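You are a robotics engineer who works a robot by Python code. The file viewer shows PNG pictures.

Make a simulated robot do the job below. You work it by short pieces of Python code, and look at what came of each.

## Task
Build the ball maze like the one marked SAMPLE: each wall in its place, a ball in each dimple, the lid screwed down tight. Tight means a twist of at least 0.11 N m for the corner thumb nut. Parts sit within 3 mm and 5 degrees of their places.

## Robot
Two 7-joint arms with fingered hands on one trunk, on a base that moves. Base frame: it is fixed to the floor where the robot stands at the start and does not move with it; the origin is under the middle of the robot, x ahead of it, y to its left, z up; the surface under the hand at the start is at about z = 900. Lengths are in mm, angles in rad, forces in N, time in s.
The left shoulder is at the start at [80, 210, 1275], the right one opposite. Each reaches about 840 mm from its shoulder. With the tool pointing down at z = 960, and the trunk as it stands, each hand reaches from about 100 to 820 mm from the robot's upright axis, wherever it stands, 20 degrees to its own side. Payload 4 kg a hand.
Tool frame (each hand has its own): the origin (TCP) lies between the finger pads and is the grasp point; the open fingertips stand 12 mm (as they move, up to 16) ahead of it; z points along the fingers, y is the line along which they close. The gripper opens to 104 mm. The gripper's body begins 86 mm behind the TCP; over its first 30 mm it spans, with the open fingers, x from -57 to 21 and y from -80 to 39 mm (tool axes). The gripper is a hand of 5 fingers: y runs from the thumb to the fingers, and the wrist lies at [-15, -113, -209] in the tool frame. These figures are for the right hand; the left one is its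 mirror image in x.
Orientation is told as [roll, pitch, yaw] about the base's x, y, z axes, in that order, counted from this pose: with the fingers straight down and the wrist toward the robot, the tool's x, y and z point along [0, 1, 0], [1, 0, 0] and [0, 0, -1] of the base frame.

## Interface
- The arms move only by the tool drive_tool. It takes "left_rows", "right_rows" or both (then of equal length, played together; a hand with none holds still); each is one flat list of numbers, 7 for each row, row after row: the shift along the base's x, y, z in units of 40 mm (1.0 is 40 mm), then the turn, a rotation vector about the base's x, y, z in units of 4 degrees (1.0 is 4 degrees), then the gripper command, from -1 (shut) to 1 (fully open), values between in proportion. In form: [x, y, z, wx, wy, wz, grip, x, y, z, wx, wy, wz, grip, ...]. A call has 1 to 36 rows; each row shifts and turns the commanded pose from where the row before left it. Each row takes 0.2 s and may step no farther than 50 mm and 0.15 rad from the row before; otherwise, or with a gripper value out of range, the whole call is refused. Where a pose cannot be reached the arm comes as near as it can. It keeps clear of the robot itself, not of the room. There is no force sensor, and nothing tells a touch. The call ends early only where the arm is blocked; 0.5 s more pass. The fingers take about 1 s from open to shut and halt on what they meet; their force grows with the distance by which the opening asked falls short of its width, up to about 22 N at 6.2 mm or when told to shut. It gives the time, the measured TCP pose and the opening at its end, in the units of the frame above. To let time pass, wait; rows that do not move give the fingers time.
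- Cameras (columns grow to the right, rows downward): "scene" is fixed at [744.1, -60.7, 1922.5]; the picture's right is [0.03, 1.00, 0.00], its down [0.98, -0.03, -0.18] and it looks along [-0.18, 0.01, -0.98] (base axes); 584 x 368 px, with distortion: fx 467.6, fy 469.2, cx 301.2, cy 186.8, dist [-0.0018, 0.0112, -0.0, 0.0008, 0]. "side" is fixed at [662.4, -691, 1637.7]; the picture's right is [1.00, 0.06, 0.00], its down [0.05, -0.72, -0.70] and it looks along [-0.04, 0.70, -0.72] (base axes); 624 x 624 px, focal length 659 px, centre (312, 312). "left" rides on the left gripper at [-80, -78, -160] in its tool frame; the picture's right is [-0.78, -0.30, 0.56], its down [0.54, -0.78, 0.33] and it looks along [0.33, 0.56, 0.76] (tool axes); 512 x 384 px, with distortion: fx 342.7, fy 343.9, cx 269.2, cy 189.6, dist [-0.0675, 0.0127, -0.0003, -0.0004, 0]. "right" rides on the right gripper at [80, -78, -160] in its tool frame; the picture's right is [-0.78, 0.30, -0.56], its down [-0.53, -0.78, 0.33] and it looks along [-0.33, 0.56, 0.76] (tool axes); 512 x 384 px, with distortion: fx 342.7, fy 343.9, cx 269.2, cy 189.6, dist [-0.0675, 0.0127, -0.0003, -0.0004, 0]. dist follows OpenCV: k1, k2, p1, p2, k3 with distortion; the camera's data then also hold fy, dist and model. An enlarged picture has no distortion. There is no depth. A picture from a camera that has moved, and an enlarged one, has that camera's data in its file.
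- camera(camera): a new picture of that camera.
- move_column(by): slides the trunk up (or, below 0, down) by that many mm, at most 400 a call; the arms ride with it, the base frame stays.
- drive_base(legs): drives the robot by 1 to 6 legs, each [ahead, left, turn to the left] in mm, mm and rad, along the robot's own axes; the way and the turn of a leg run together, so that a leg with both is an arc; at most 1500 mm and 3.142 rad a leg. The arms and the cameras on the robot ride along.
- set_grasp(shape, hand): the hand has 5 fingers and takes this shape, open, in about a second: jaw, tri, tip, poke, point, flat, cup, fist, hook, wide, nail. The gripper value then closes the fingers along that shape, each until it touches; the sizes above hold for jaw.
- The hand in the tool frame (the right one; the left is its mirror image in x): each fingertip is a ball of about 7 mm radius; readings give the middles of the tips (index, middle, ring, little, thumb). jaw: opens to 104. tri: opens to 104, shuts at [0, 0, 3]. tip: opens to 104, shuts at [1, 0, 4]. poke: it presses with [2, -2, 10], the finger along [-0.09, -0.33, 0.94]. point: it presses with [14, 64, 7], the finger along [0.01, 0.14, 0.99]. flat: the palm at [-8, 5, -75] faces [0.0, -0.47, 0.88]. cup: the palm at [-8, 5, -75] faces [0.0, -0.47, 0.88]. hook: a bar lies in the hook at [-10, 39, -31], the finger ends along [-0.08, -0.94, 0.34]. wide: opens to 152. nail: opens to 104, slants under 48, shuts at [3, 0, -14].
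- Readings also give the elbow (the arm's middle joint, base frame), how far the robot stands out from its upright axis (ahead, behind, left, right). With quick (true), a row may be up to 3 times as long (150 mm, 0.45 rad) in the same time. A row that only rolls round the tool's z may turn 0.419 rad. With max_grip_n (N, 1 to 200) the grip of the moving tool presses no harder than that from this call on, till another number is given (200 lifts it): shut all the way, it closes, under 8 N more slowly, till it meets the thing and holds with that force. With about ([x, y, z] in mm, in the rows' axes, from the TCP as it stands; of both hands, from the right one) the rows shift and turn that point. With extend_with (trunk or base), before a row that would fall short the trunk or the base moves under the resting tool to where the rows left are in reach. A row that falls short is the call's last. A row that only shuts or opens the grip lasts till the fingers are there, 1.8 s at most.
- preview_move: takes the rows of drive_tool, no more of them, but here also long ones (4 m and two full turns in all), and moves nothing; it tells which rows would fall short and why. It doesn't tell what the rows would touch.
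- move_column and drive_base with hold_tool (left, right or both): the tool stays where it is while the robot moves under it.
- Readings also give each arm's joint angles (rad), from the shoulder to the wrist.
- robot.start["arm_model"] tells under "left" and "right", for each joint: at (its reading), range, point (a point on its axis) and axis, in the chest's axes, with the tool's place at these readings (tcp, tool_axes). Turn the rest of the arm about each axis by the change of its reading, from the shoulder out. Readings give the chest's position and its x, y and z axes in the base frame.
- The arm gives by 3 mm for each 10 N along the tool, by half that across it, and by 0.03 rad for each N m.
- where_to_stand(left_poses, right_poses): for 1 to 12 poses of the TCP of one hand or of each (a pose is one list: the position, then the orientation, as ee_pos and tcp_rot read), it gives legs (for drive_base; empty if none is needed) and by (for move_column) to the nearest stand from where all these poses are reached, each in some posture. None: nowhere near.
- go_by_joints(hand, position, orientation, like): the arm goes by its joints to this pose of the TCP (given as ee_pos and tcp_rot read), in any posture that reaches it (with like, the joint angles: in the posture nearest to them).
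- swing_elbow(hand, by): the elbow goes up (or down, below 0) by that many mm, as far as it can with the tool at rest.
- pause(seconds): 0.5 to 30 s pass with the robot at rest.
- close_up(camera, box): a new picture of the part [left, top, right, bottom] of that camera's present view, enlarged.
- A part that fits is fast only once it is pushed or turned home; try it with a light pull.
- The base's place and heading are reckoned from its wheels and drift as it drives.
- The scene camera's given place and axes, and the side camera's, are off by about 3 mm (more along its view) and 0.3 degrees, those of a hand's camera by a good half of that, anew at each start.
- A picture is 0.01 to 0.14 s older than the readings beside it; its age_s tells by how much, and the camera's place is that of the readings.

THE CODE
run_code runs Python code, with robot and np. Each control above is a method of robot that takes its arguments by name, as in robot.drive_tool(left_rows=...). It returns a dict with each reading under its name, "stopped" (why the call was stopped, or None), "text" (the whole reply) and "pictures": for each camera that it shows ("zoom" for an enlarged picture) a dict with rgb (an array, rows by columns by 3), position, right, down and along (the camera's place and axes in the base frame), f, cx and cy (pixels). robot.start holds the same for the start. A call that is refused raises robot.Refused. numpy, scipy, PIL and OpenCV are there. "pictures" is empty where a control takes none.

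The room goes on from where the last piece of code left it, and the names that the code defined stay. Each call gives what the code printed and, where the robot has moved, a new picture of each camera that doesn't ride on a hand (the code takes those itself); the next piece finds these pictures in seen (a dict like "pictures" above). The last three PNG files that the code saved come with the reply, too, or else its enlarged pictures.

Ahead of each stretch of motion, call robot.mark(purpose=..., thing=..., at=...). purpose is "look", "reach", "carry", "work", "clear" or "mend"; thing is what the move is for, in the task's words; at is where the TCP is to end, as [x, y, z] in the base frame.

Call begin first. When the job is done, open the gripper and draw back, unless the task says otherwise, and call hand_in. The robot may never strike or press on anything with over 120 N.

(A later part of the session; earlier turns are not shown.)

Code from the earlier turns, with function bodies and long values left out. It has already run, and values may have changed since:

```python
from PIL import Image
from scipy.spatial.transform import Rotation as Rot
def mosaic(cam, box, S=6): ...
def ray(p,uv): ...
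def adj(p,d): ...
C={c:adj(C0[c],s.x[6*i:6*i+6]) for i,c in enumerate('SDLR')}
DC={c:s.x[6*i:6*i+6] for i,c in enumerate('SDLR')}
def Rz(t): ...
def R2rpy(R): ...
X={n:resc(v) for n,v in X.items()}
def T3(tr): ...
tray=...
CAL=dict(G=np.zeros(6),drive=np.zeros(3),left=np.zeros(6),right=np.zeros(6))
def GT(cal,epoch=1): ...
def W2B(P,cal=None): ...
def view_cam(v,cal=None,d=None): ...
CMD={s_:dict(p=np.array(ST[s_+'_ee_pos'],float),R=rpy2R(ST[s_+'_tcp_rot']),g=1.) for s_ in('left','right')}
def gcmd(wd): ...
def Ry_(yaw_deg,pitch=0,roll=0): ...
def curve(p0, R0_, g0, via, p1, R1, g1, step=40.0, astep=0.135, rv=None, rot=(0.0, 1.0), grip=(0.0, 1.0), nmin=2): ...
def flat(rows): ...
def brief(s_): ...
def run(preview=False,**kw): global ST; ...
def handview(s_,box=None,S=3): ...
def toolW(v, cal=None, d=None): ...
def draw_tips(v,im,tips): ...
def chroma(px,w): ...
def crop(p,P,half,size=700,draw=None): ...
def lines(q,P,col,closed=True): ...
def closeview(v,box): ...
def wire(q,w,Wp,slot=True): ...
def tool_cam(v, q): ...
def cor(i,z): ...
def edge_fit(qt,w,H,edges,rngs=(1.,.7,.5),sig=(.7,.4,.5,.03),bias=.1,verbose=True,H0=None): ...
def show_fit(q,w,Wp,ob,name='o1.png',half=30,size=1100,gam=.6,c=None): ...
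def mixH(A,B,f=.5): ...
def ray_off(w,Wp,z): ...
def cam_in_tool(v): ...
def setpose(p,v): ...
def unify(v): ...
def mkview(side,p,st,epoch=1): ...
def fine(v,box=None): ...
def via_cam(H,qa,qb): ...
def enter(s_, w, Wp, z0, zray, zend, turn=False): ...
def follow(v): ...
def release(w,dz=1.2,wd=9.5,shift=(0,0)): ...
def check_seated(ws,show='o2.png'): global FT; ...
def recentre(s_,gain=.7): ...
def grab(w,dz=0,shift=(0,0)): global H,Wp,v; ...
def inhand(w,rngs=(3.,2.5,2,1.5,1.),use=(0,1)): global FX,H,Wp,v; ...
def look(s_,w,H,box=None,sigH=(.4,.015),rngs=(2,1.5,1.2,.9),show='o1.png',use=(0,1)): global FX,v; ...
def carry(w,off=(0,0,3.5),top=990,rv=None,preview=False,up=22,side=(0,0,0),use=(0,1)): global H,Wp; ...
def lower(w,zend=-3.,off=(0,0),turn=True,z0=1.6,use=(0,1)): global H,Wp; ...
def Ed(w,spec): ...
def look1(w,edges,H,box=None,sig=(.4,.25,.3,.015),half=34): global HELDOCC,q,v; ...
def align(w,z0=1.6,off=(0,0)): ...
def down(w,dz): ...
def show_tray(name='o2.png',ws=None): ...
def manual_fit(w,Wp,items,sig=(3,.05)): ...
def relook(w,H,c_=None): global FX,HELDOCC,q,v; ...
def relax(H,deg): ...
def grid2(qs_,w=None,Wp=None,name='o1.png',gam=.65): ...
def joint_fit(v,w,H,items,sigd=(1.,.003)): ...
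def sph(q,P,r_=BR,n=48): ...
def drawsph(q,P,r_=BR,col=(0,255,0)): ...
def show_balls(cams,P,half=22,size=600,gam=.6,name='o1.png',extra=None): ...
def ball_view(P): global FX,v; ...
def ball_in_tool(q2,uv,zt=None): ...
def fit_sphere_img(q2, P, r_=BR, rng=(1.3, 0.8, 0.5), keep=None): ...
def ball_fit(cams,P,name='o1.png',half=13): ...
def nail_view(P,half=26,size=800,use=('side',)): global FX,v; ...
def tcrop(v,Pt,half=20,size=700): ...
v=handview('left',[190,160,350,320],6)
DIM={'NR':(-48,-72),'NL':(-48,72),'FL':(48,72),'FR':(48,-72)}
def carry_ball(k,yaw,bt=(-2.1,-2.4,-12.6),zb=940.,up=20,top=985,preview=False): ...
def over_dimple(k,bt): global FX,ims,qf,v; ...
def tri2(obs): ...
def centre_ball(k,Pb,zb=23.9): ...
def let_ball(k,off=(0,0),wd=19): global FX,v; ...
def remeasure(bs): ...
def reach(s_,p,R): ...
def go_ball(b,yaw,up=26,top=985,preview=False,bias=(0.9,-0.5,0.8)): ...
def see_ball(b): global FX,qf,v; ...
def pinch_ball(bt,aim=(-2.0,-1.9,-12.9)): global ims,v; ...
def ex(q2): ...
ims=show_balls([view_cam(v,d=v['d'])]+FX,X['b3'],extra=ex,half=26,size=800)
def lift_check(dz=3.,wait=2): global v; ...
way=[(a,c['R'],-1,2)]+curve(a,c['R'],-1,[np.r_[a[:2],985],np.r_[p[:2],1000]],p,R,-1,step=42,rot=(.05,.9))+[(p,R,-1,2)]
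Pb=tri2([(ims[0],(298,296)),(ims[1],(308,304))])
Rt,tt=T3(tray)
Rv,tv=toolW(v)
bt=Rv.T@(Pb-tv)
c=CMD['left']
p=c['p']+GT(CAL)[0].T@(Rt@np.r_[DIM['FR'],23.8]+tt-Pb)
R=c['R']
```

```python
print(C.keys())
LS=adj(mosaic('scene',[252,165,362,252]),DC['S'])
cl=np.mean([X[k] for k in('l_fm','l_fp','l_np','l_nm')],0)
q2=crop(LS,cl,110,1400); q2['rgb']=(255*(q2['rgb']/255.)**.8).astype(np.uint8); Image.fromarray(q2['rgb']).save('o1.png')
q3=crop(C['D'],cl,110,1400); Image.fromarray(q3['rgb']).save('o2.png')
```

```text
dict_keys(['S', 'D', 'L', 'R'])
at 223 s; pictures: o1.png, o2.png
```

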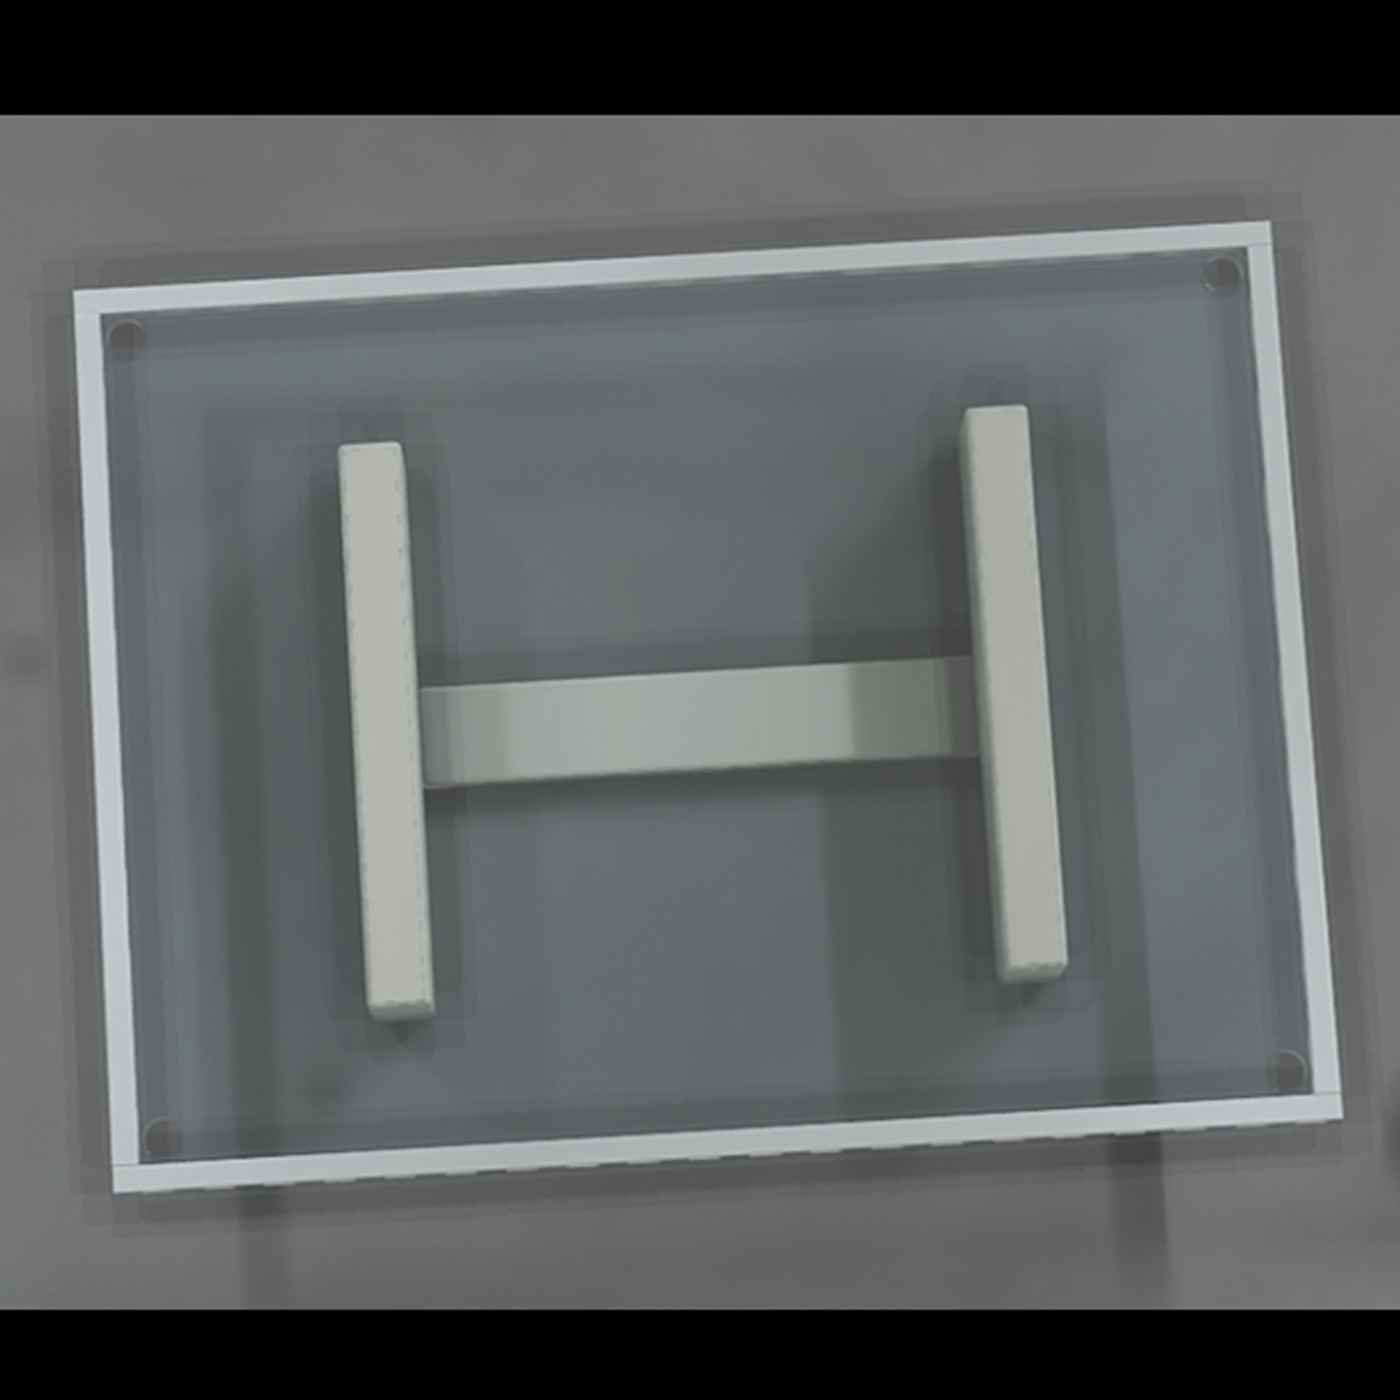

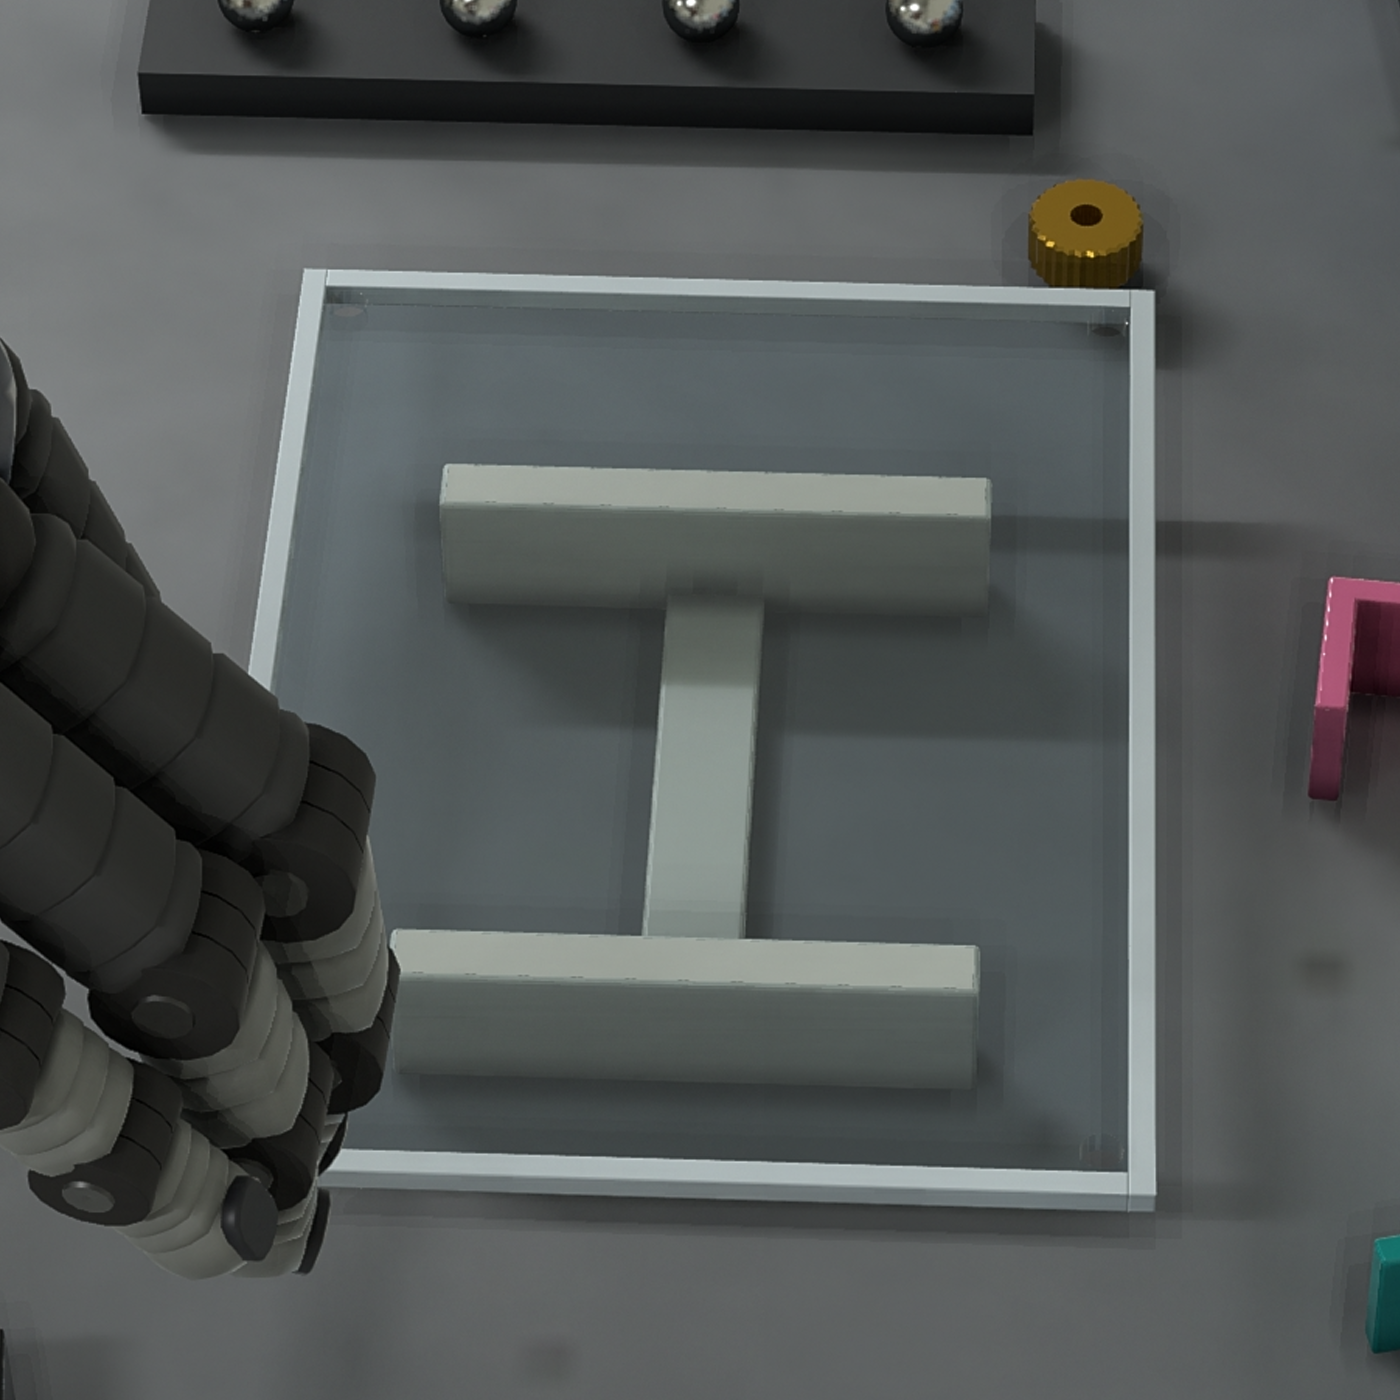

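```python
# lid corners from the overhead picture
LZ=928.2
def on_plane(q_,uv,z): o,d=ray(q_,uv); return o+d*(z-o[2])/d[2]
cs=np.array([on_plane(q2,uv,LZ) for uv in [(73,290),(1270,220),(1343,1118),(114,1192)]]); print(cs.round(2)); 
lc=cs.mean(0); e=(cs[2]+cs[3]-cs[0]-cs[1])/2; f_=(cs[1]+cs[2]-cs[0]-cs[3])/2; print(lc,np.linalg.norm(e),np.linalg.norm(f_),np.degrees(np.arctan2(e[1],e[0])),np.degrees(np.arctan2(-f_[0],f_[1])))
lyaw=np.degrees(np.arctan2(-f_[0],f_[1]))
Rg,_=GT(CAL); Rw=Ry_(lyaw); p=W2B(np.r_[lc[:2],950.]-Rw@[2.5,0,0]); R=Rg.T@Rw; c=CMD['left']; a=c['p']+[0,0,28]
way=[(a,c['R'],c['g'],2)]+curve(a,c['R'],c['g'],[np.r_[a[:2],985],np.r_[p[:2],985]],p,R,1.,step=44,rot=(.05,.9),grip=(.1,.9))
print(np.array([w_[0] for w_ in way]).round(0).tolist()); run(left=way,preview=True)
```

```text
[[ 534.6  -142.1   928.2 ]
 [ 529.84   48.73  928.2 ]
 [ 672.71   52.52  928.2 ]
 [ 677.49 -138.41  928.2 ]]
[603.66 -44.82 928.2 ] 142.92838319349715 190.93615341807055 1.5007651194497114 1.431727229534839
[[759.0, -364.0, 953.0], [750.0, -346.0, 965.0], [733.0, -312.0, 971.0], [716.0, -276.0, 975.0], [698.0, -241.0, 976.0], [680.0, -205.0, 977.0], [662.0, -169.0, 976.0], [645.0, -134.0, 974.0], [627.0, -98.0, 970.0], [610.0, -65.0, 964.0], [602.0, -47.0, 951.0]]
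12 rows: every row is in reach
left fingertips at the last pose, as now bent (base frame): [[620.0, -49.0, 965.0], [599.0, -38.0, 1000.0], [595.0, -22.0, 1008.0], [594.0, -11.0, 1014.0], [586.0, -50.0, 967.0]]
at 223 s; pictures: scene, side
```

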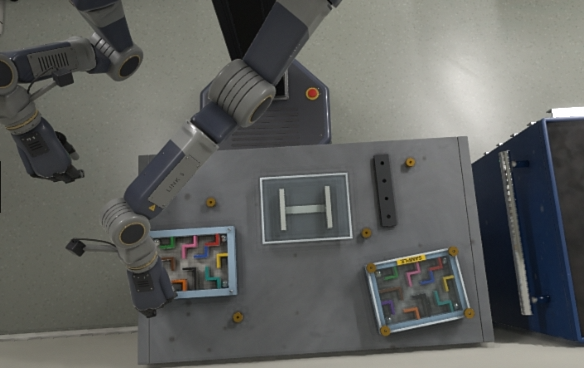

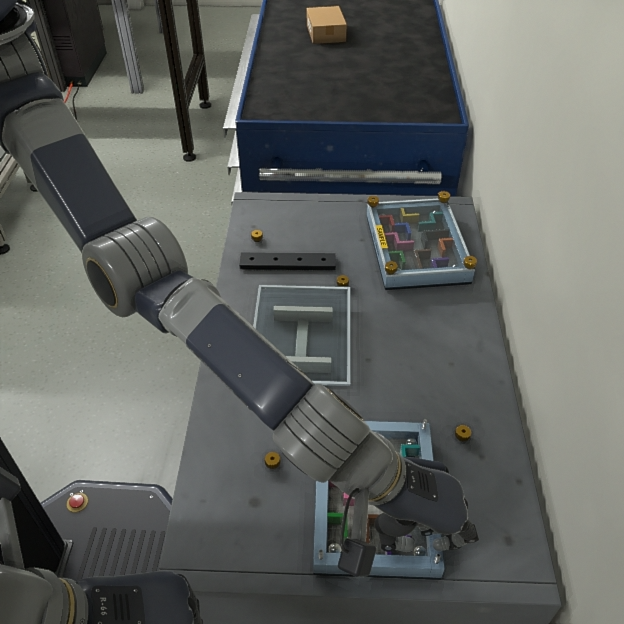

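```python
p=p+[0,0,5]
way=[(a,c['R'],c['g'],2)]+curve(a,c['R'],c['g'],[np.r_[a[:2],985],np.r_[p[:2],985]],p,R,1.,step=44,rot=(.05,.9),grip=(.1,.9))
robot.mark(purpose='reach',thing='lid',at=(p-[0,0,42]).round(1).tolist())
run(left=way)
ST=robot.set_grasp(shape='wide',hand='left'); CMD['left']['g']=1.; brief('left'); print(ST['left_fingertips'],ST['left_grip_width'])
v=handview('left',[0,0,512,384],3); follow(v)
im=view_cam(v,d=v['d']); q_=dict(im); q_['rgb']=im['rgb'].copy(); lines(q_,cs,(255,255,0)); draw_tips(v,q_['rgb'],ST['left_fingertips']); Image.fromarray(q_['rgb']).save('o1.png')
LD=adj(mosaic('side',[215,225,390,400]),DC['D']); q3=crop(LD,lc+[0,0,25],125,1300); Rv,tv=toolW(v)
for tp in ST['left_fingertips']: drawsph(q3,Rv@np.array(tp)+tv,7,(255,0,255))
lines(q3,cs,(255,255,0)); Image.fromarray(q3['rgb']).save('o2.png')
```

```text
left t 225.7 pos [602.9 -46.9 957.1] rot [-0.29 -0.11  1.49] err [1.18 0.52 0.92] [-0.33 -0.16  0.05] w 95.1 tips [-0.8, 54.5, 3.9] [0.5, -57.9, 2.0] elbow [258.3, 12.2, 978.5] q [-0.53  0.19  0.3   2.01 -0.2  -1.55  0.19] chest [151.9, -173.5, 1276.1]  
left t 227.0 pos [602.4 -46.4 957.7] rot [-0.06  0.    1.09] err [0.68 1.02 1.52] [-0.1  -0.04 -0.35] w 150.1 tips [-6.2, 82.1, -13.8] [0.0, -82.9, -13.9] elbow [260.3, 10.5, 978.8] q [-0.53  0.19  0.3   2.01 -0.2  -1.56  0.18] chest [151.8, -173.4, 1276.1]  
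[[-6.2, 82.1, -13.8], [10.4, 77.8, -9.8], [27.9, 75.2, -12.5], [47.4, 69.5, -29.0], [0.0, -82.9, -13.9]] 150.1
true minus command [0.32 1.35 1.64] [-0.12 -0.   -0.29]
at 227 s; pictures: scene, side, o1.png, o2.png
```

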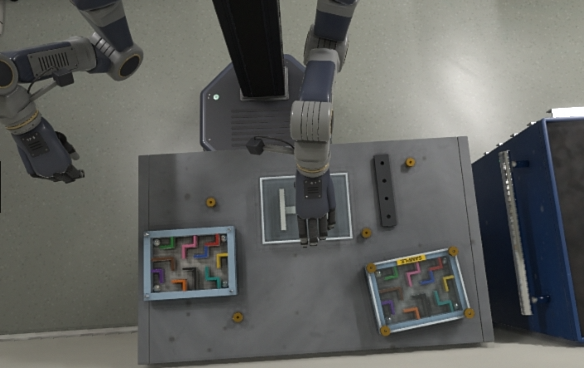

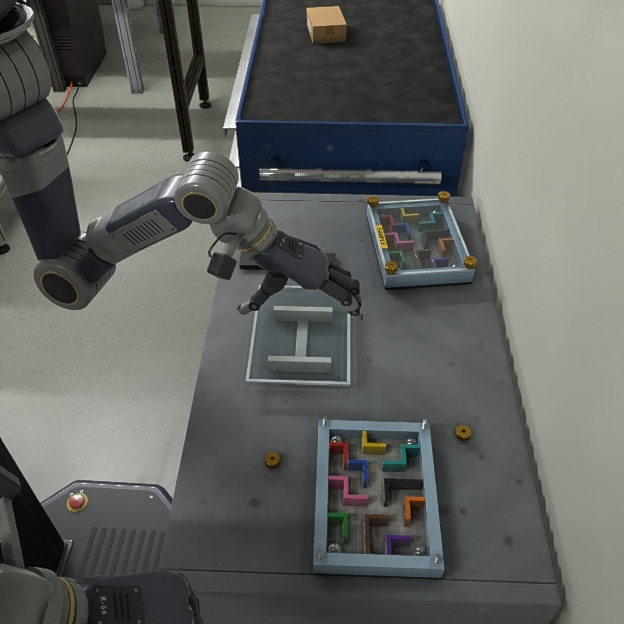

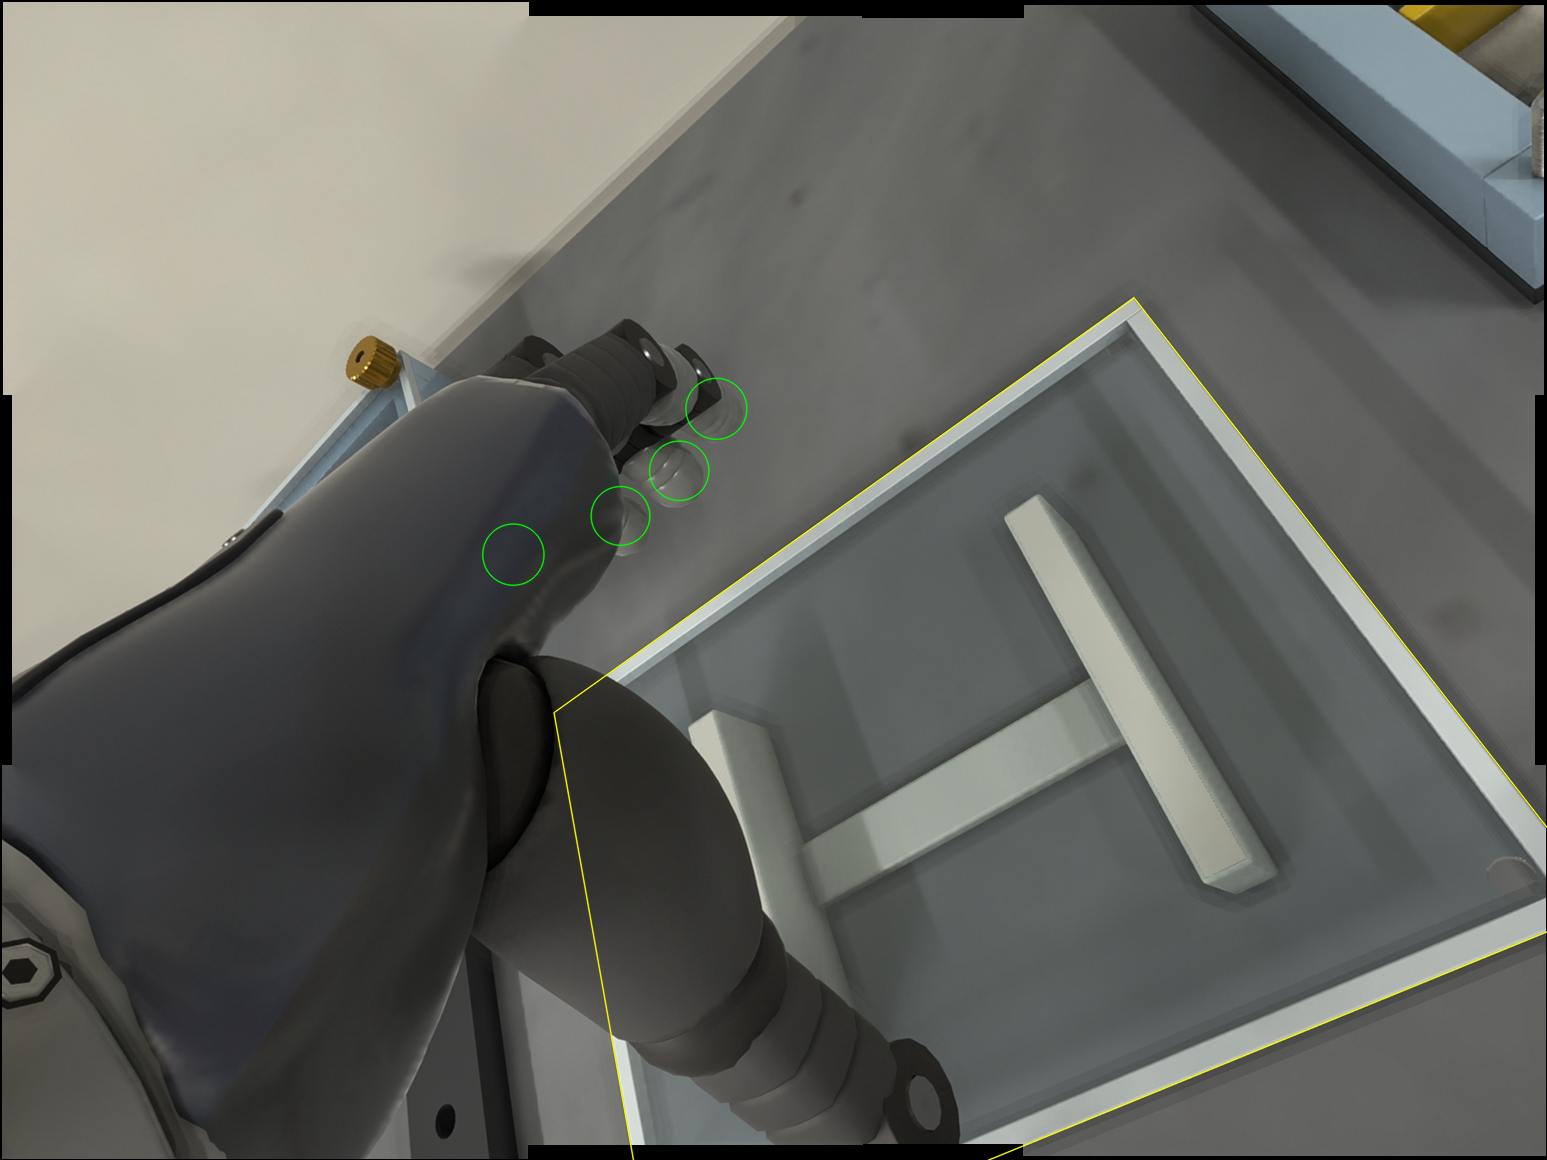

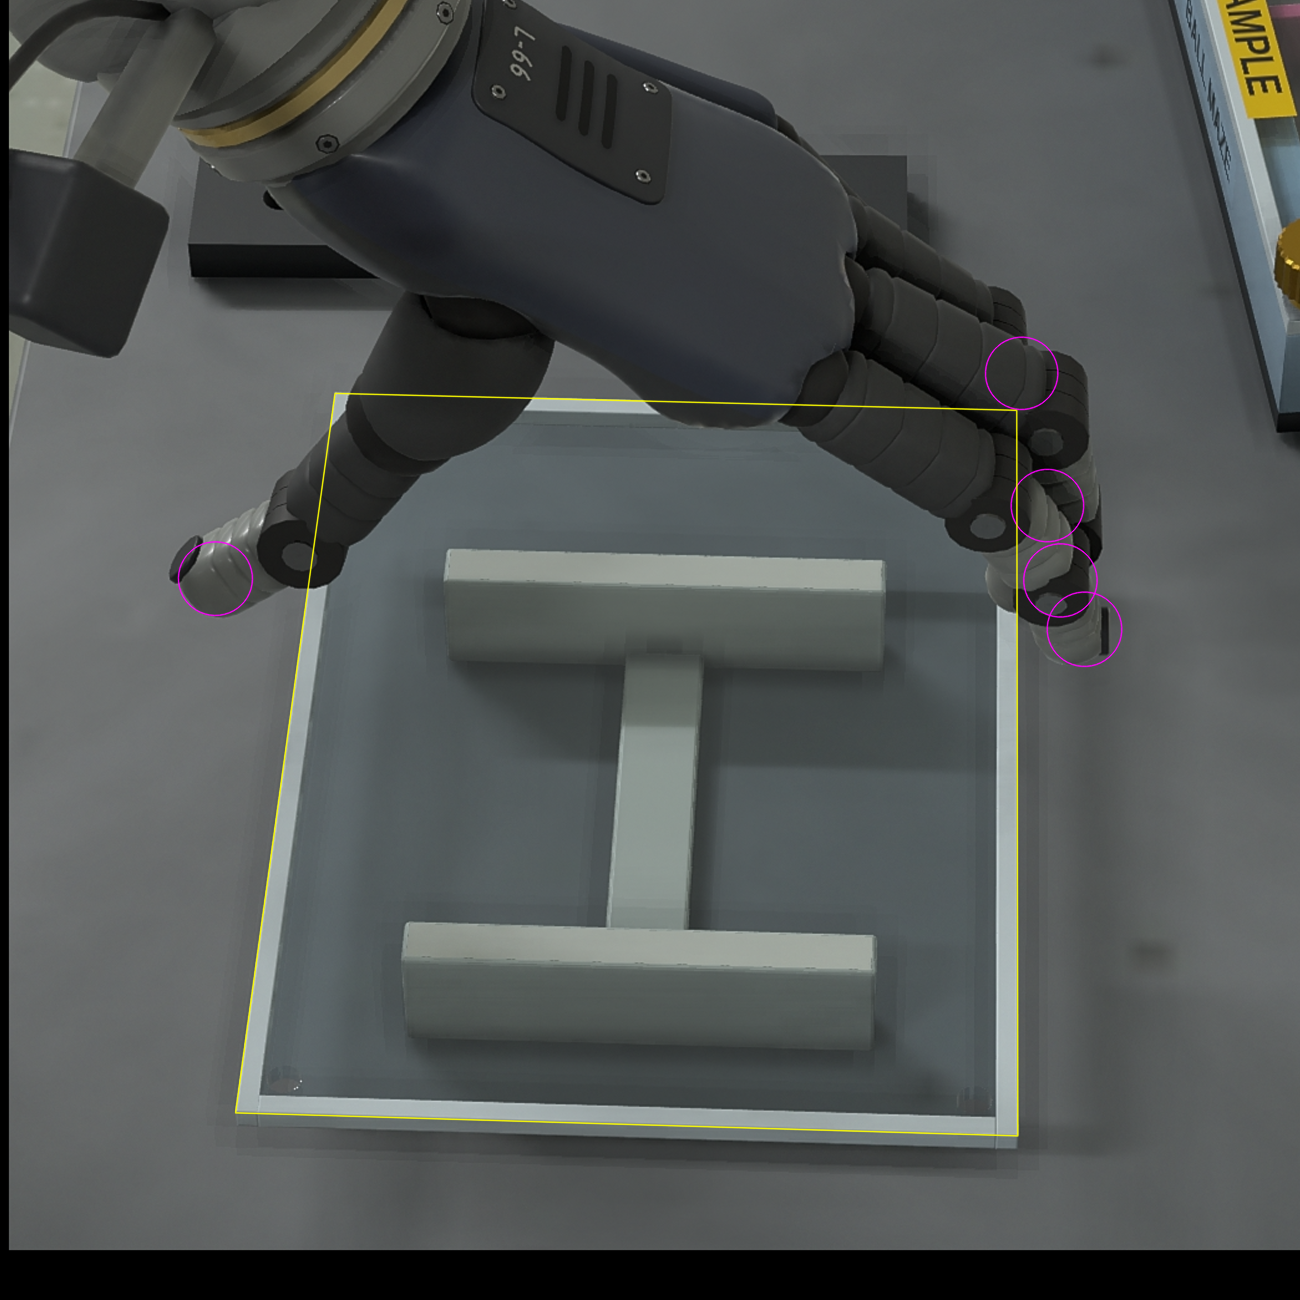

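```python
LID=dict(c=np.r_[lc[:2],LZ-4.],yaw=1.46)   # middle of the underside
def lid_hands(c,yaw,gap,dz=-2.5,roll=17,toe=1.2):
    Rg,_=GT(CAL); out={}; Rl=Rz(np.radians(yaw))
    for s_,sg in(('left',1),('right',-1)):
        Rw=Ry_(yaw-sg*toe,0,-sg*roll); M=np.array(c)+Rl@[0,sg*(95.5+7.3+gap),dz]
        out[s_]=(W2B(M-Rw@[0,-.5,3.]),Rg.T@Rw)
    return out
G=lid_hands(LID['c'],LID['yaw'],5.); GL=gcmd(70)
for s_ in G: print(s_,G[s_][0],np.degrees(R2rpy(G[s_][1])))
def both(wl,wr):
    # same number of rows for both hands
    return wl,wr
def timed(s_,via,p1,R1,g1,n,rot=(0,.9),grip=(0,.6),c=None):
    c=c or CMD[s_]; cp=np.array([c['p'],*via,p1]); m=len(cp)-1; from math import comb
    u=np.linspace(0,1,300); B=sum(comb(m,i)*(u**i*(1-u)**(m-i))[:,None]*cp[i] for i in range(m+1)); sL=np.r_[0,np.cumsum(np.linalg.norm(np.diff(B,axis=0),axis=1))]; sL/=sL[-1]
    rv=Rot.from_matrix(R1@c['R'].T).as_rotvec(); way=[]
    for t in np.linspace(0,1,n+1)[1:]:
        f=.45*t+.55*(3*t*t-2*t**3)
        way.append((np.array([np.interp(f,sL,B[:,j]) for j in range(3)]),Rot.from_rotvec(rv*np.clip((f-rot[0])/(rot[1]-rot[0]),0,1)).as_matrix()@c['R'],c['g']+(g1-c['g'])*np.clip((f-grip[0])/(grip[1]-grip[0]),0,1),1))
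    return way
ways={}
for s_,sg in(('left',1),('right',-1)):
    p1,R1=G[s_]; b=p1+[0,sg*4,22]
    ways[s_]=timed(s_,[b+[0,0,22]] if s_=='left' else [b+[0,-20,60]],b,R1,GL,11)+[(p1+[0,sg*1,8],R1,GL,1),(p1,R1,GL,1),(p1,R1,GL,1)]
    print(np.array([w_[0] for w_ in ways[s_]]).round(0).tolist())
run(preview=True,**ways)
Rt,tt=T3(tray); G2=lid_hands(tt+[0,0,18],np.degrees(tray[2]),-3.)
rows={}
for s_ in G2:
    c=CMD[s_]; rv=Rot.from_matrix(G2[s_][1]@c['R'].T).as_rotvec(); d=G2[s_][0]-c['p']; rows[s_+'_rows']=flat([[*(d/40/8),*(np.degrees(rv)/4/8),c['g']]]*8)
print(robot.preview_move(**rows)['text'])
```

```text
left [599.38  63.75 925.85] [-16.95   0.04   0.27]
right [ 604.94 -153.52  925.66] [17.05  0.04  2.67]
[[602.0, -41.0, 957.0], [601.0, -32.0, 958.0], [601.0, -21.0, 959.0], [601.0, -8.0, 960.0], [601.0, 6.0, 961.0], [600.0, 20.0, 961.0], [600.0, 33.0, 961.0], [600.0, 46.0, 960.0], [600.0, 57.0, 958.0], [599.0, 65.0, 954.0], [599.0, 68.0, 948.0], [599.0, 65.0, 934.0], [599.0, 64.0, 926.0], [599.0, 64.0, 926.0]]
[[516.0, -481.0, 1010.0], [524.0, -454.0, 1009.0], [533.0, -421.0, 1008.0], [544.0, -383.0, 1007.0], [556.0, -343.0, 1004.0], [567.0, -302.0, 1000.0], [579.0, -262.0, 995.0], [589.0, -225.0, 987.0], [597.0, -193.0, 977.0], [603.0, -169.0, 963.0], [605.0, -158.0, 948.0], [605.0, -155.0, 934.0], [605.0, -154.0, 926.0], [605.0, -154.0, 926.0]]
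14 rows: every row is in reach
left fingertips at the last pose, as now bent (base frame): [[682.0, 62.0, 942.0], [678.0, 77.0, 933.0], [676.0, 94.0, 930.0], [670.0, 117.0, 941.0], [517.0, 68.0, 940.0]]
right fingertips at the last pose, as now bent (base frame): [[621.0, -151.0, 921.0], [602.0, -177.0, 967.0], [599.0, -195.0, 971.0], [599.0, -207.0, 974.0], [586.0, -154.0, 922.0]]
every row is in reach
left fingertips at the last pose, as now bent (base frame): [[791.0, -194.0, 948.0], [787.0, -179.0, 939.0], [784.0, -162.0, 936.0], [779.0, -139.0, 946.0], [626.0, -189.0, 946.0]]
right fingertips at the last pose, as now bent (base frame): [[730.0, -392.0, 927.0], [711.0, -418.0, 973.0], [708.0, -436.0, 977.0], [707.0, -448.0, 979.0], [695.0, -395.0, 928.0]]
at 227 s; pictures: scene, side
```

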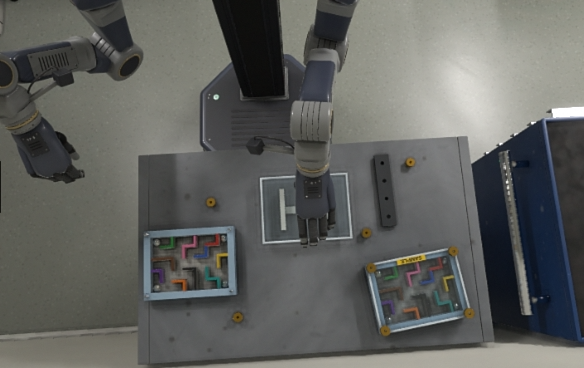

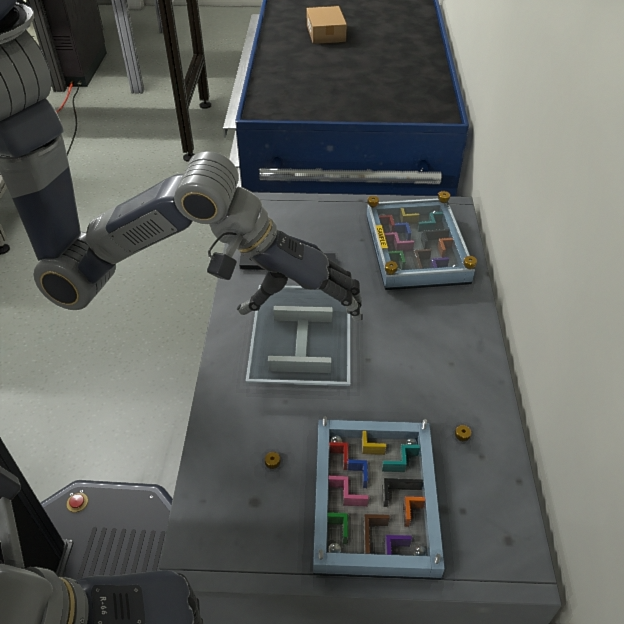

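```python
robot.mark(purpose='reach',thing='lid',at=G['left'][0].round(1).tolist())
ST=robot.set_grasp(shape='tip',hand='left'); CMD['left']['g']=1.
run(**ways)
for s_ in G: print(s_,ST[s_+'_fingertips'])
def lid_outline(c,R,z=4.): return np.array([[71.5,95.5,z],[71.5,-95.5,z],[-71.5,-95.5,z],[-71.5,95.5,z]])@R.T+c
def two_views(c,Rl,name='o1.png'):
    global V2
    V2={}; ims=[]
    for s_ in('left','right'):
        V2[s_]=vv=handview(s_,[120,60,512,384] if s_=='left' else [0,60,400,384],3); follow(vv); q_=view_cam(vv,d=vv['d']); q_=dict(q_); q_['rgb']=(255*(q_['rgb']/255.)**.75).astype(np.uint8)
        lines(q_,lid_outline(c,Rl),(255,255,0)); tp=ST[s_+'_fingertips']; draw_tips(vv,q_['rgb'],[tp[0],tp[4]]); ims.append(q_['rgb'])
    h=min(i.shape[0] for i in ims); Image.fromarray(np.hstack([i[:h] for i in ims])).save(name)
Rl=Rz(np.radians(LID['yaw'])); two_views(LID['c'],Rl)
LD=adj(mosaic('side',[215,235,390,410]),DC['D']); q3=crop(LD,lc+[0,0,5],115,1300)
for s_ in V2:
    Rv,tv=toolW(V2[s_])
    for i in(0,4): P=Rv@np.array(ST[s_+'_fingertips'][i])+tv; drawsph(q3,P,7,(255,0,255)); print(s_,i,Rl.T@(P-LID['c']))
lines(q3,cs,(255,255,0)); Image.fromarray(q3['rgb']).save('o2.png')
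```

```text
left t 232.1 pos [601.9  64.2 927.3] rot [-17.3   -0.17   0.11] err [2.52 0.45 1.45] [-0.35 -0.21 -0.15] w 70.8 tips [-0.8, 41.4, 4.0] [-0.4, -43.6, 3.4] elbow [250.2, 22.3, 977.0] q [-0.17  0.13  0.6   1.91  0.42 -1.5  -0.26] chest [151.6, -172.5, 1275.3]  
right t 232.1 pos [ 602.8 -152.6  925.9] rot [17.13  0.    2.64] err [-2.14  0.92  0.24] [ 0.08 -0.04 -0.03] w 68.3 tips [-0.1, 41.3, 3.7] [0.1, -42.7, 3.0] elbow [291.1, -410.4, 980.1] q [ 0.2   0.27 -0.83  1.82  0.03 -1.31  0.74] chest [151.6, -172.5, 1275.3]  
left [[-0.8, 41.4, 4.0], [8.7, -4.0, -47.2], [25.1, -6.6, -57.1], [36.1, -7.6, -62.5], [-0.4, -43.6, 3.4]]
right [[-0.1, 41.3, 3.7], [-9.6, -2.8, -46.4], [-25.3, -6.5, -56.1], [-35.5, -7.9, -61.9], [0.1, -42.7, 3.0]]
true minus command [2.   0.26 2.33] [-0.29 -0.17 -0.16]
true minus command [-1.39  0.16  0.67] [ 0.06  0.01 -0.06]
left 0 [ 43.87 105.94  -0.76]
left 4 [-41.09 108.52  -0.56]
right 0 [  40.4  -106.65   -2.53]
right 4 [ -43.58 -108.35   -1.79]
at 232 s; pictures: scene, side, o2.png
```

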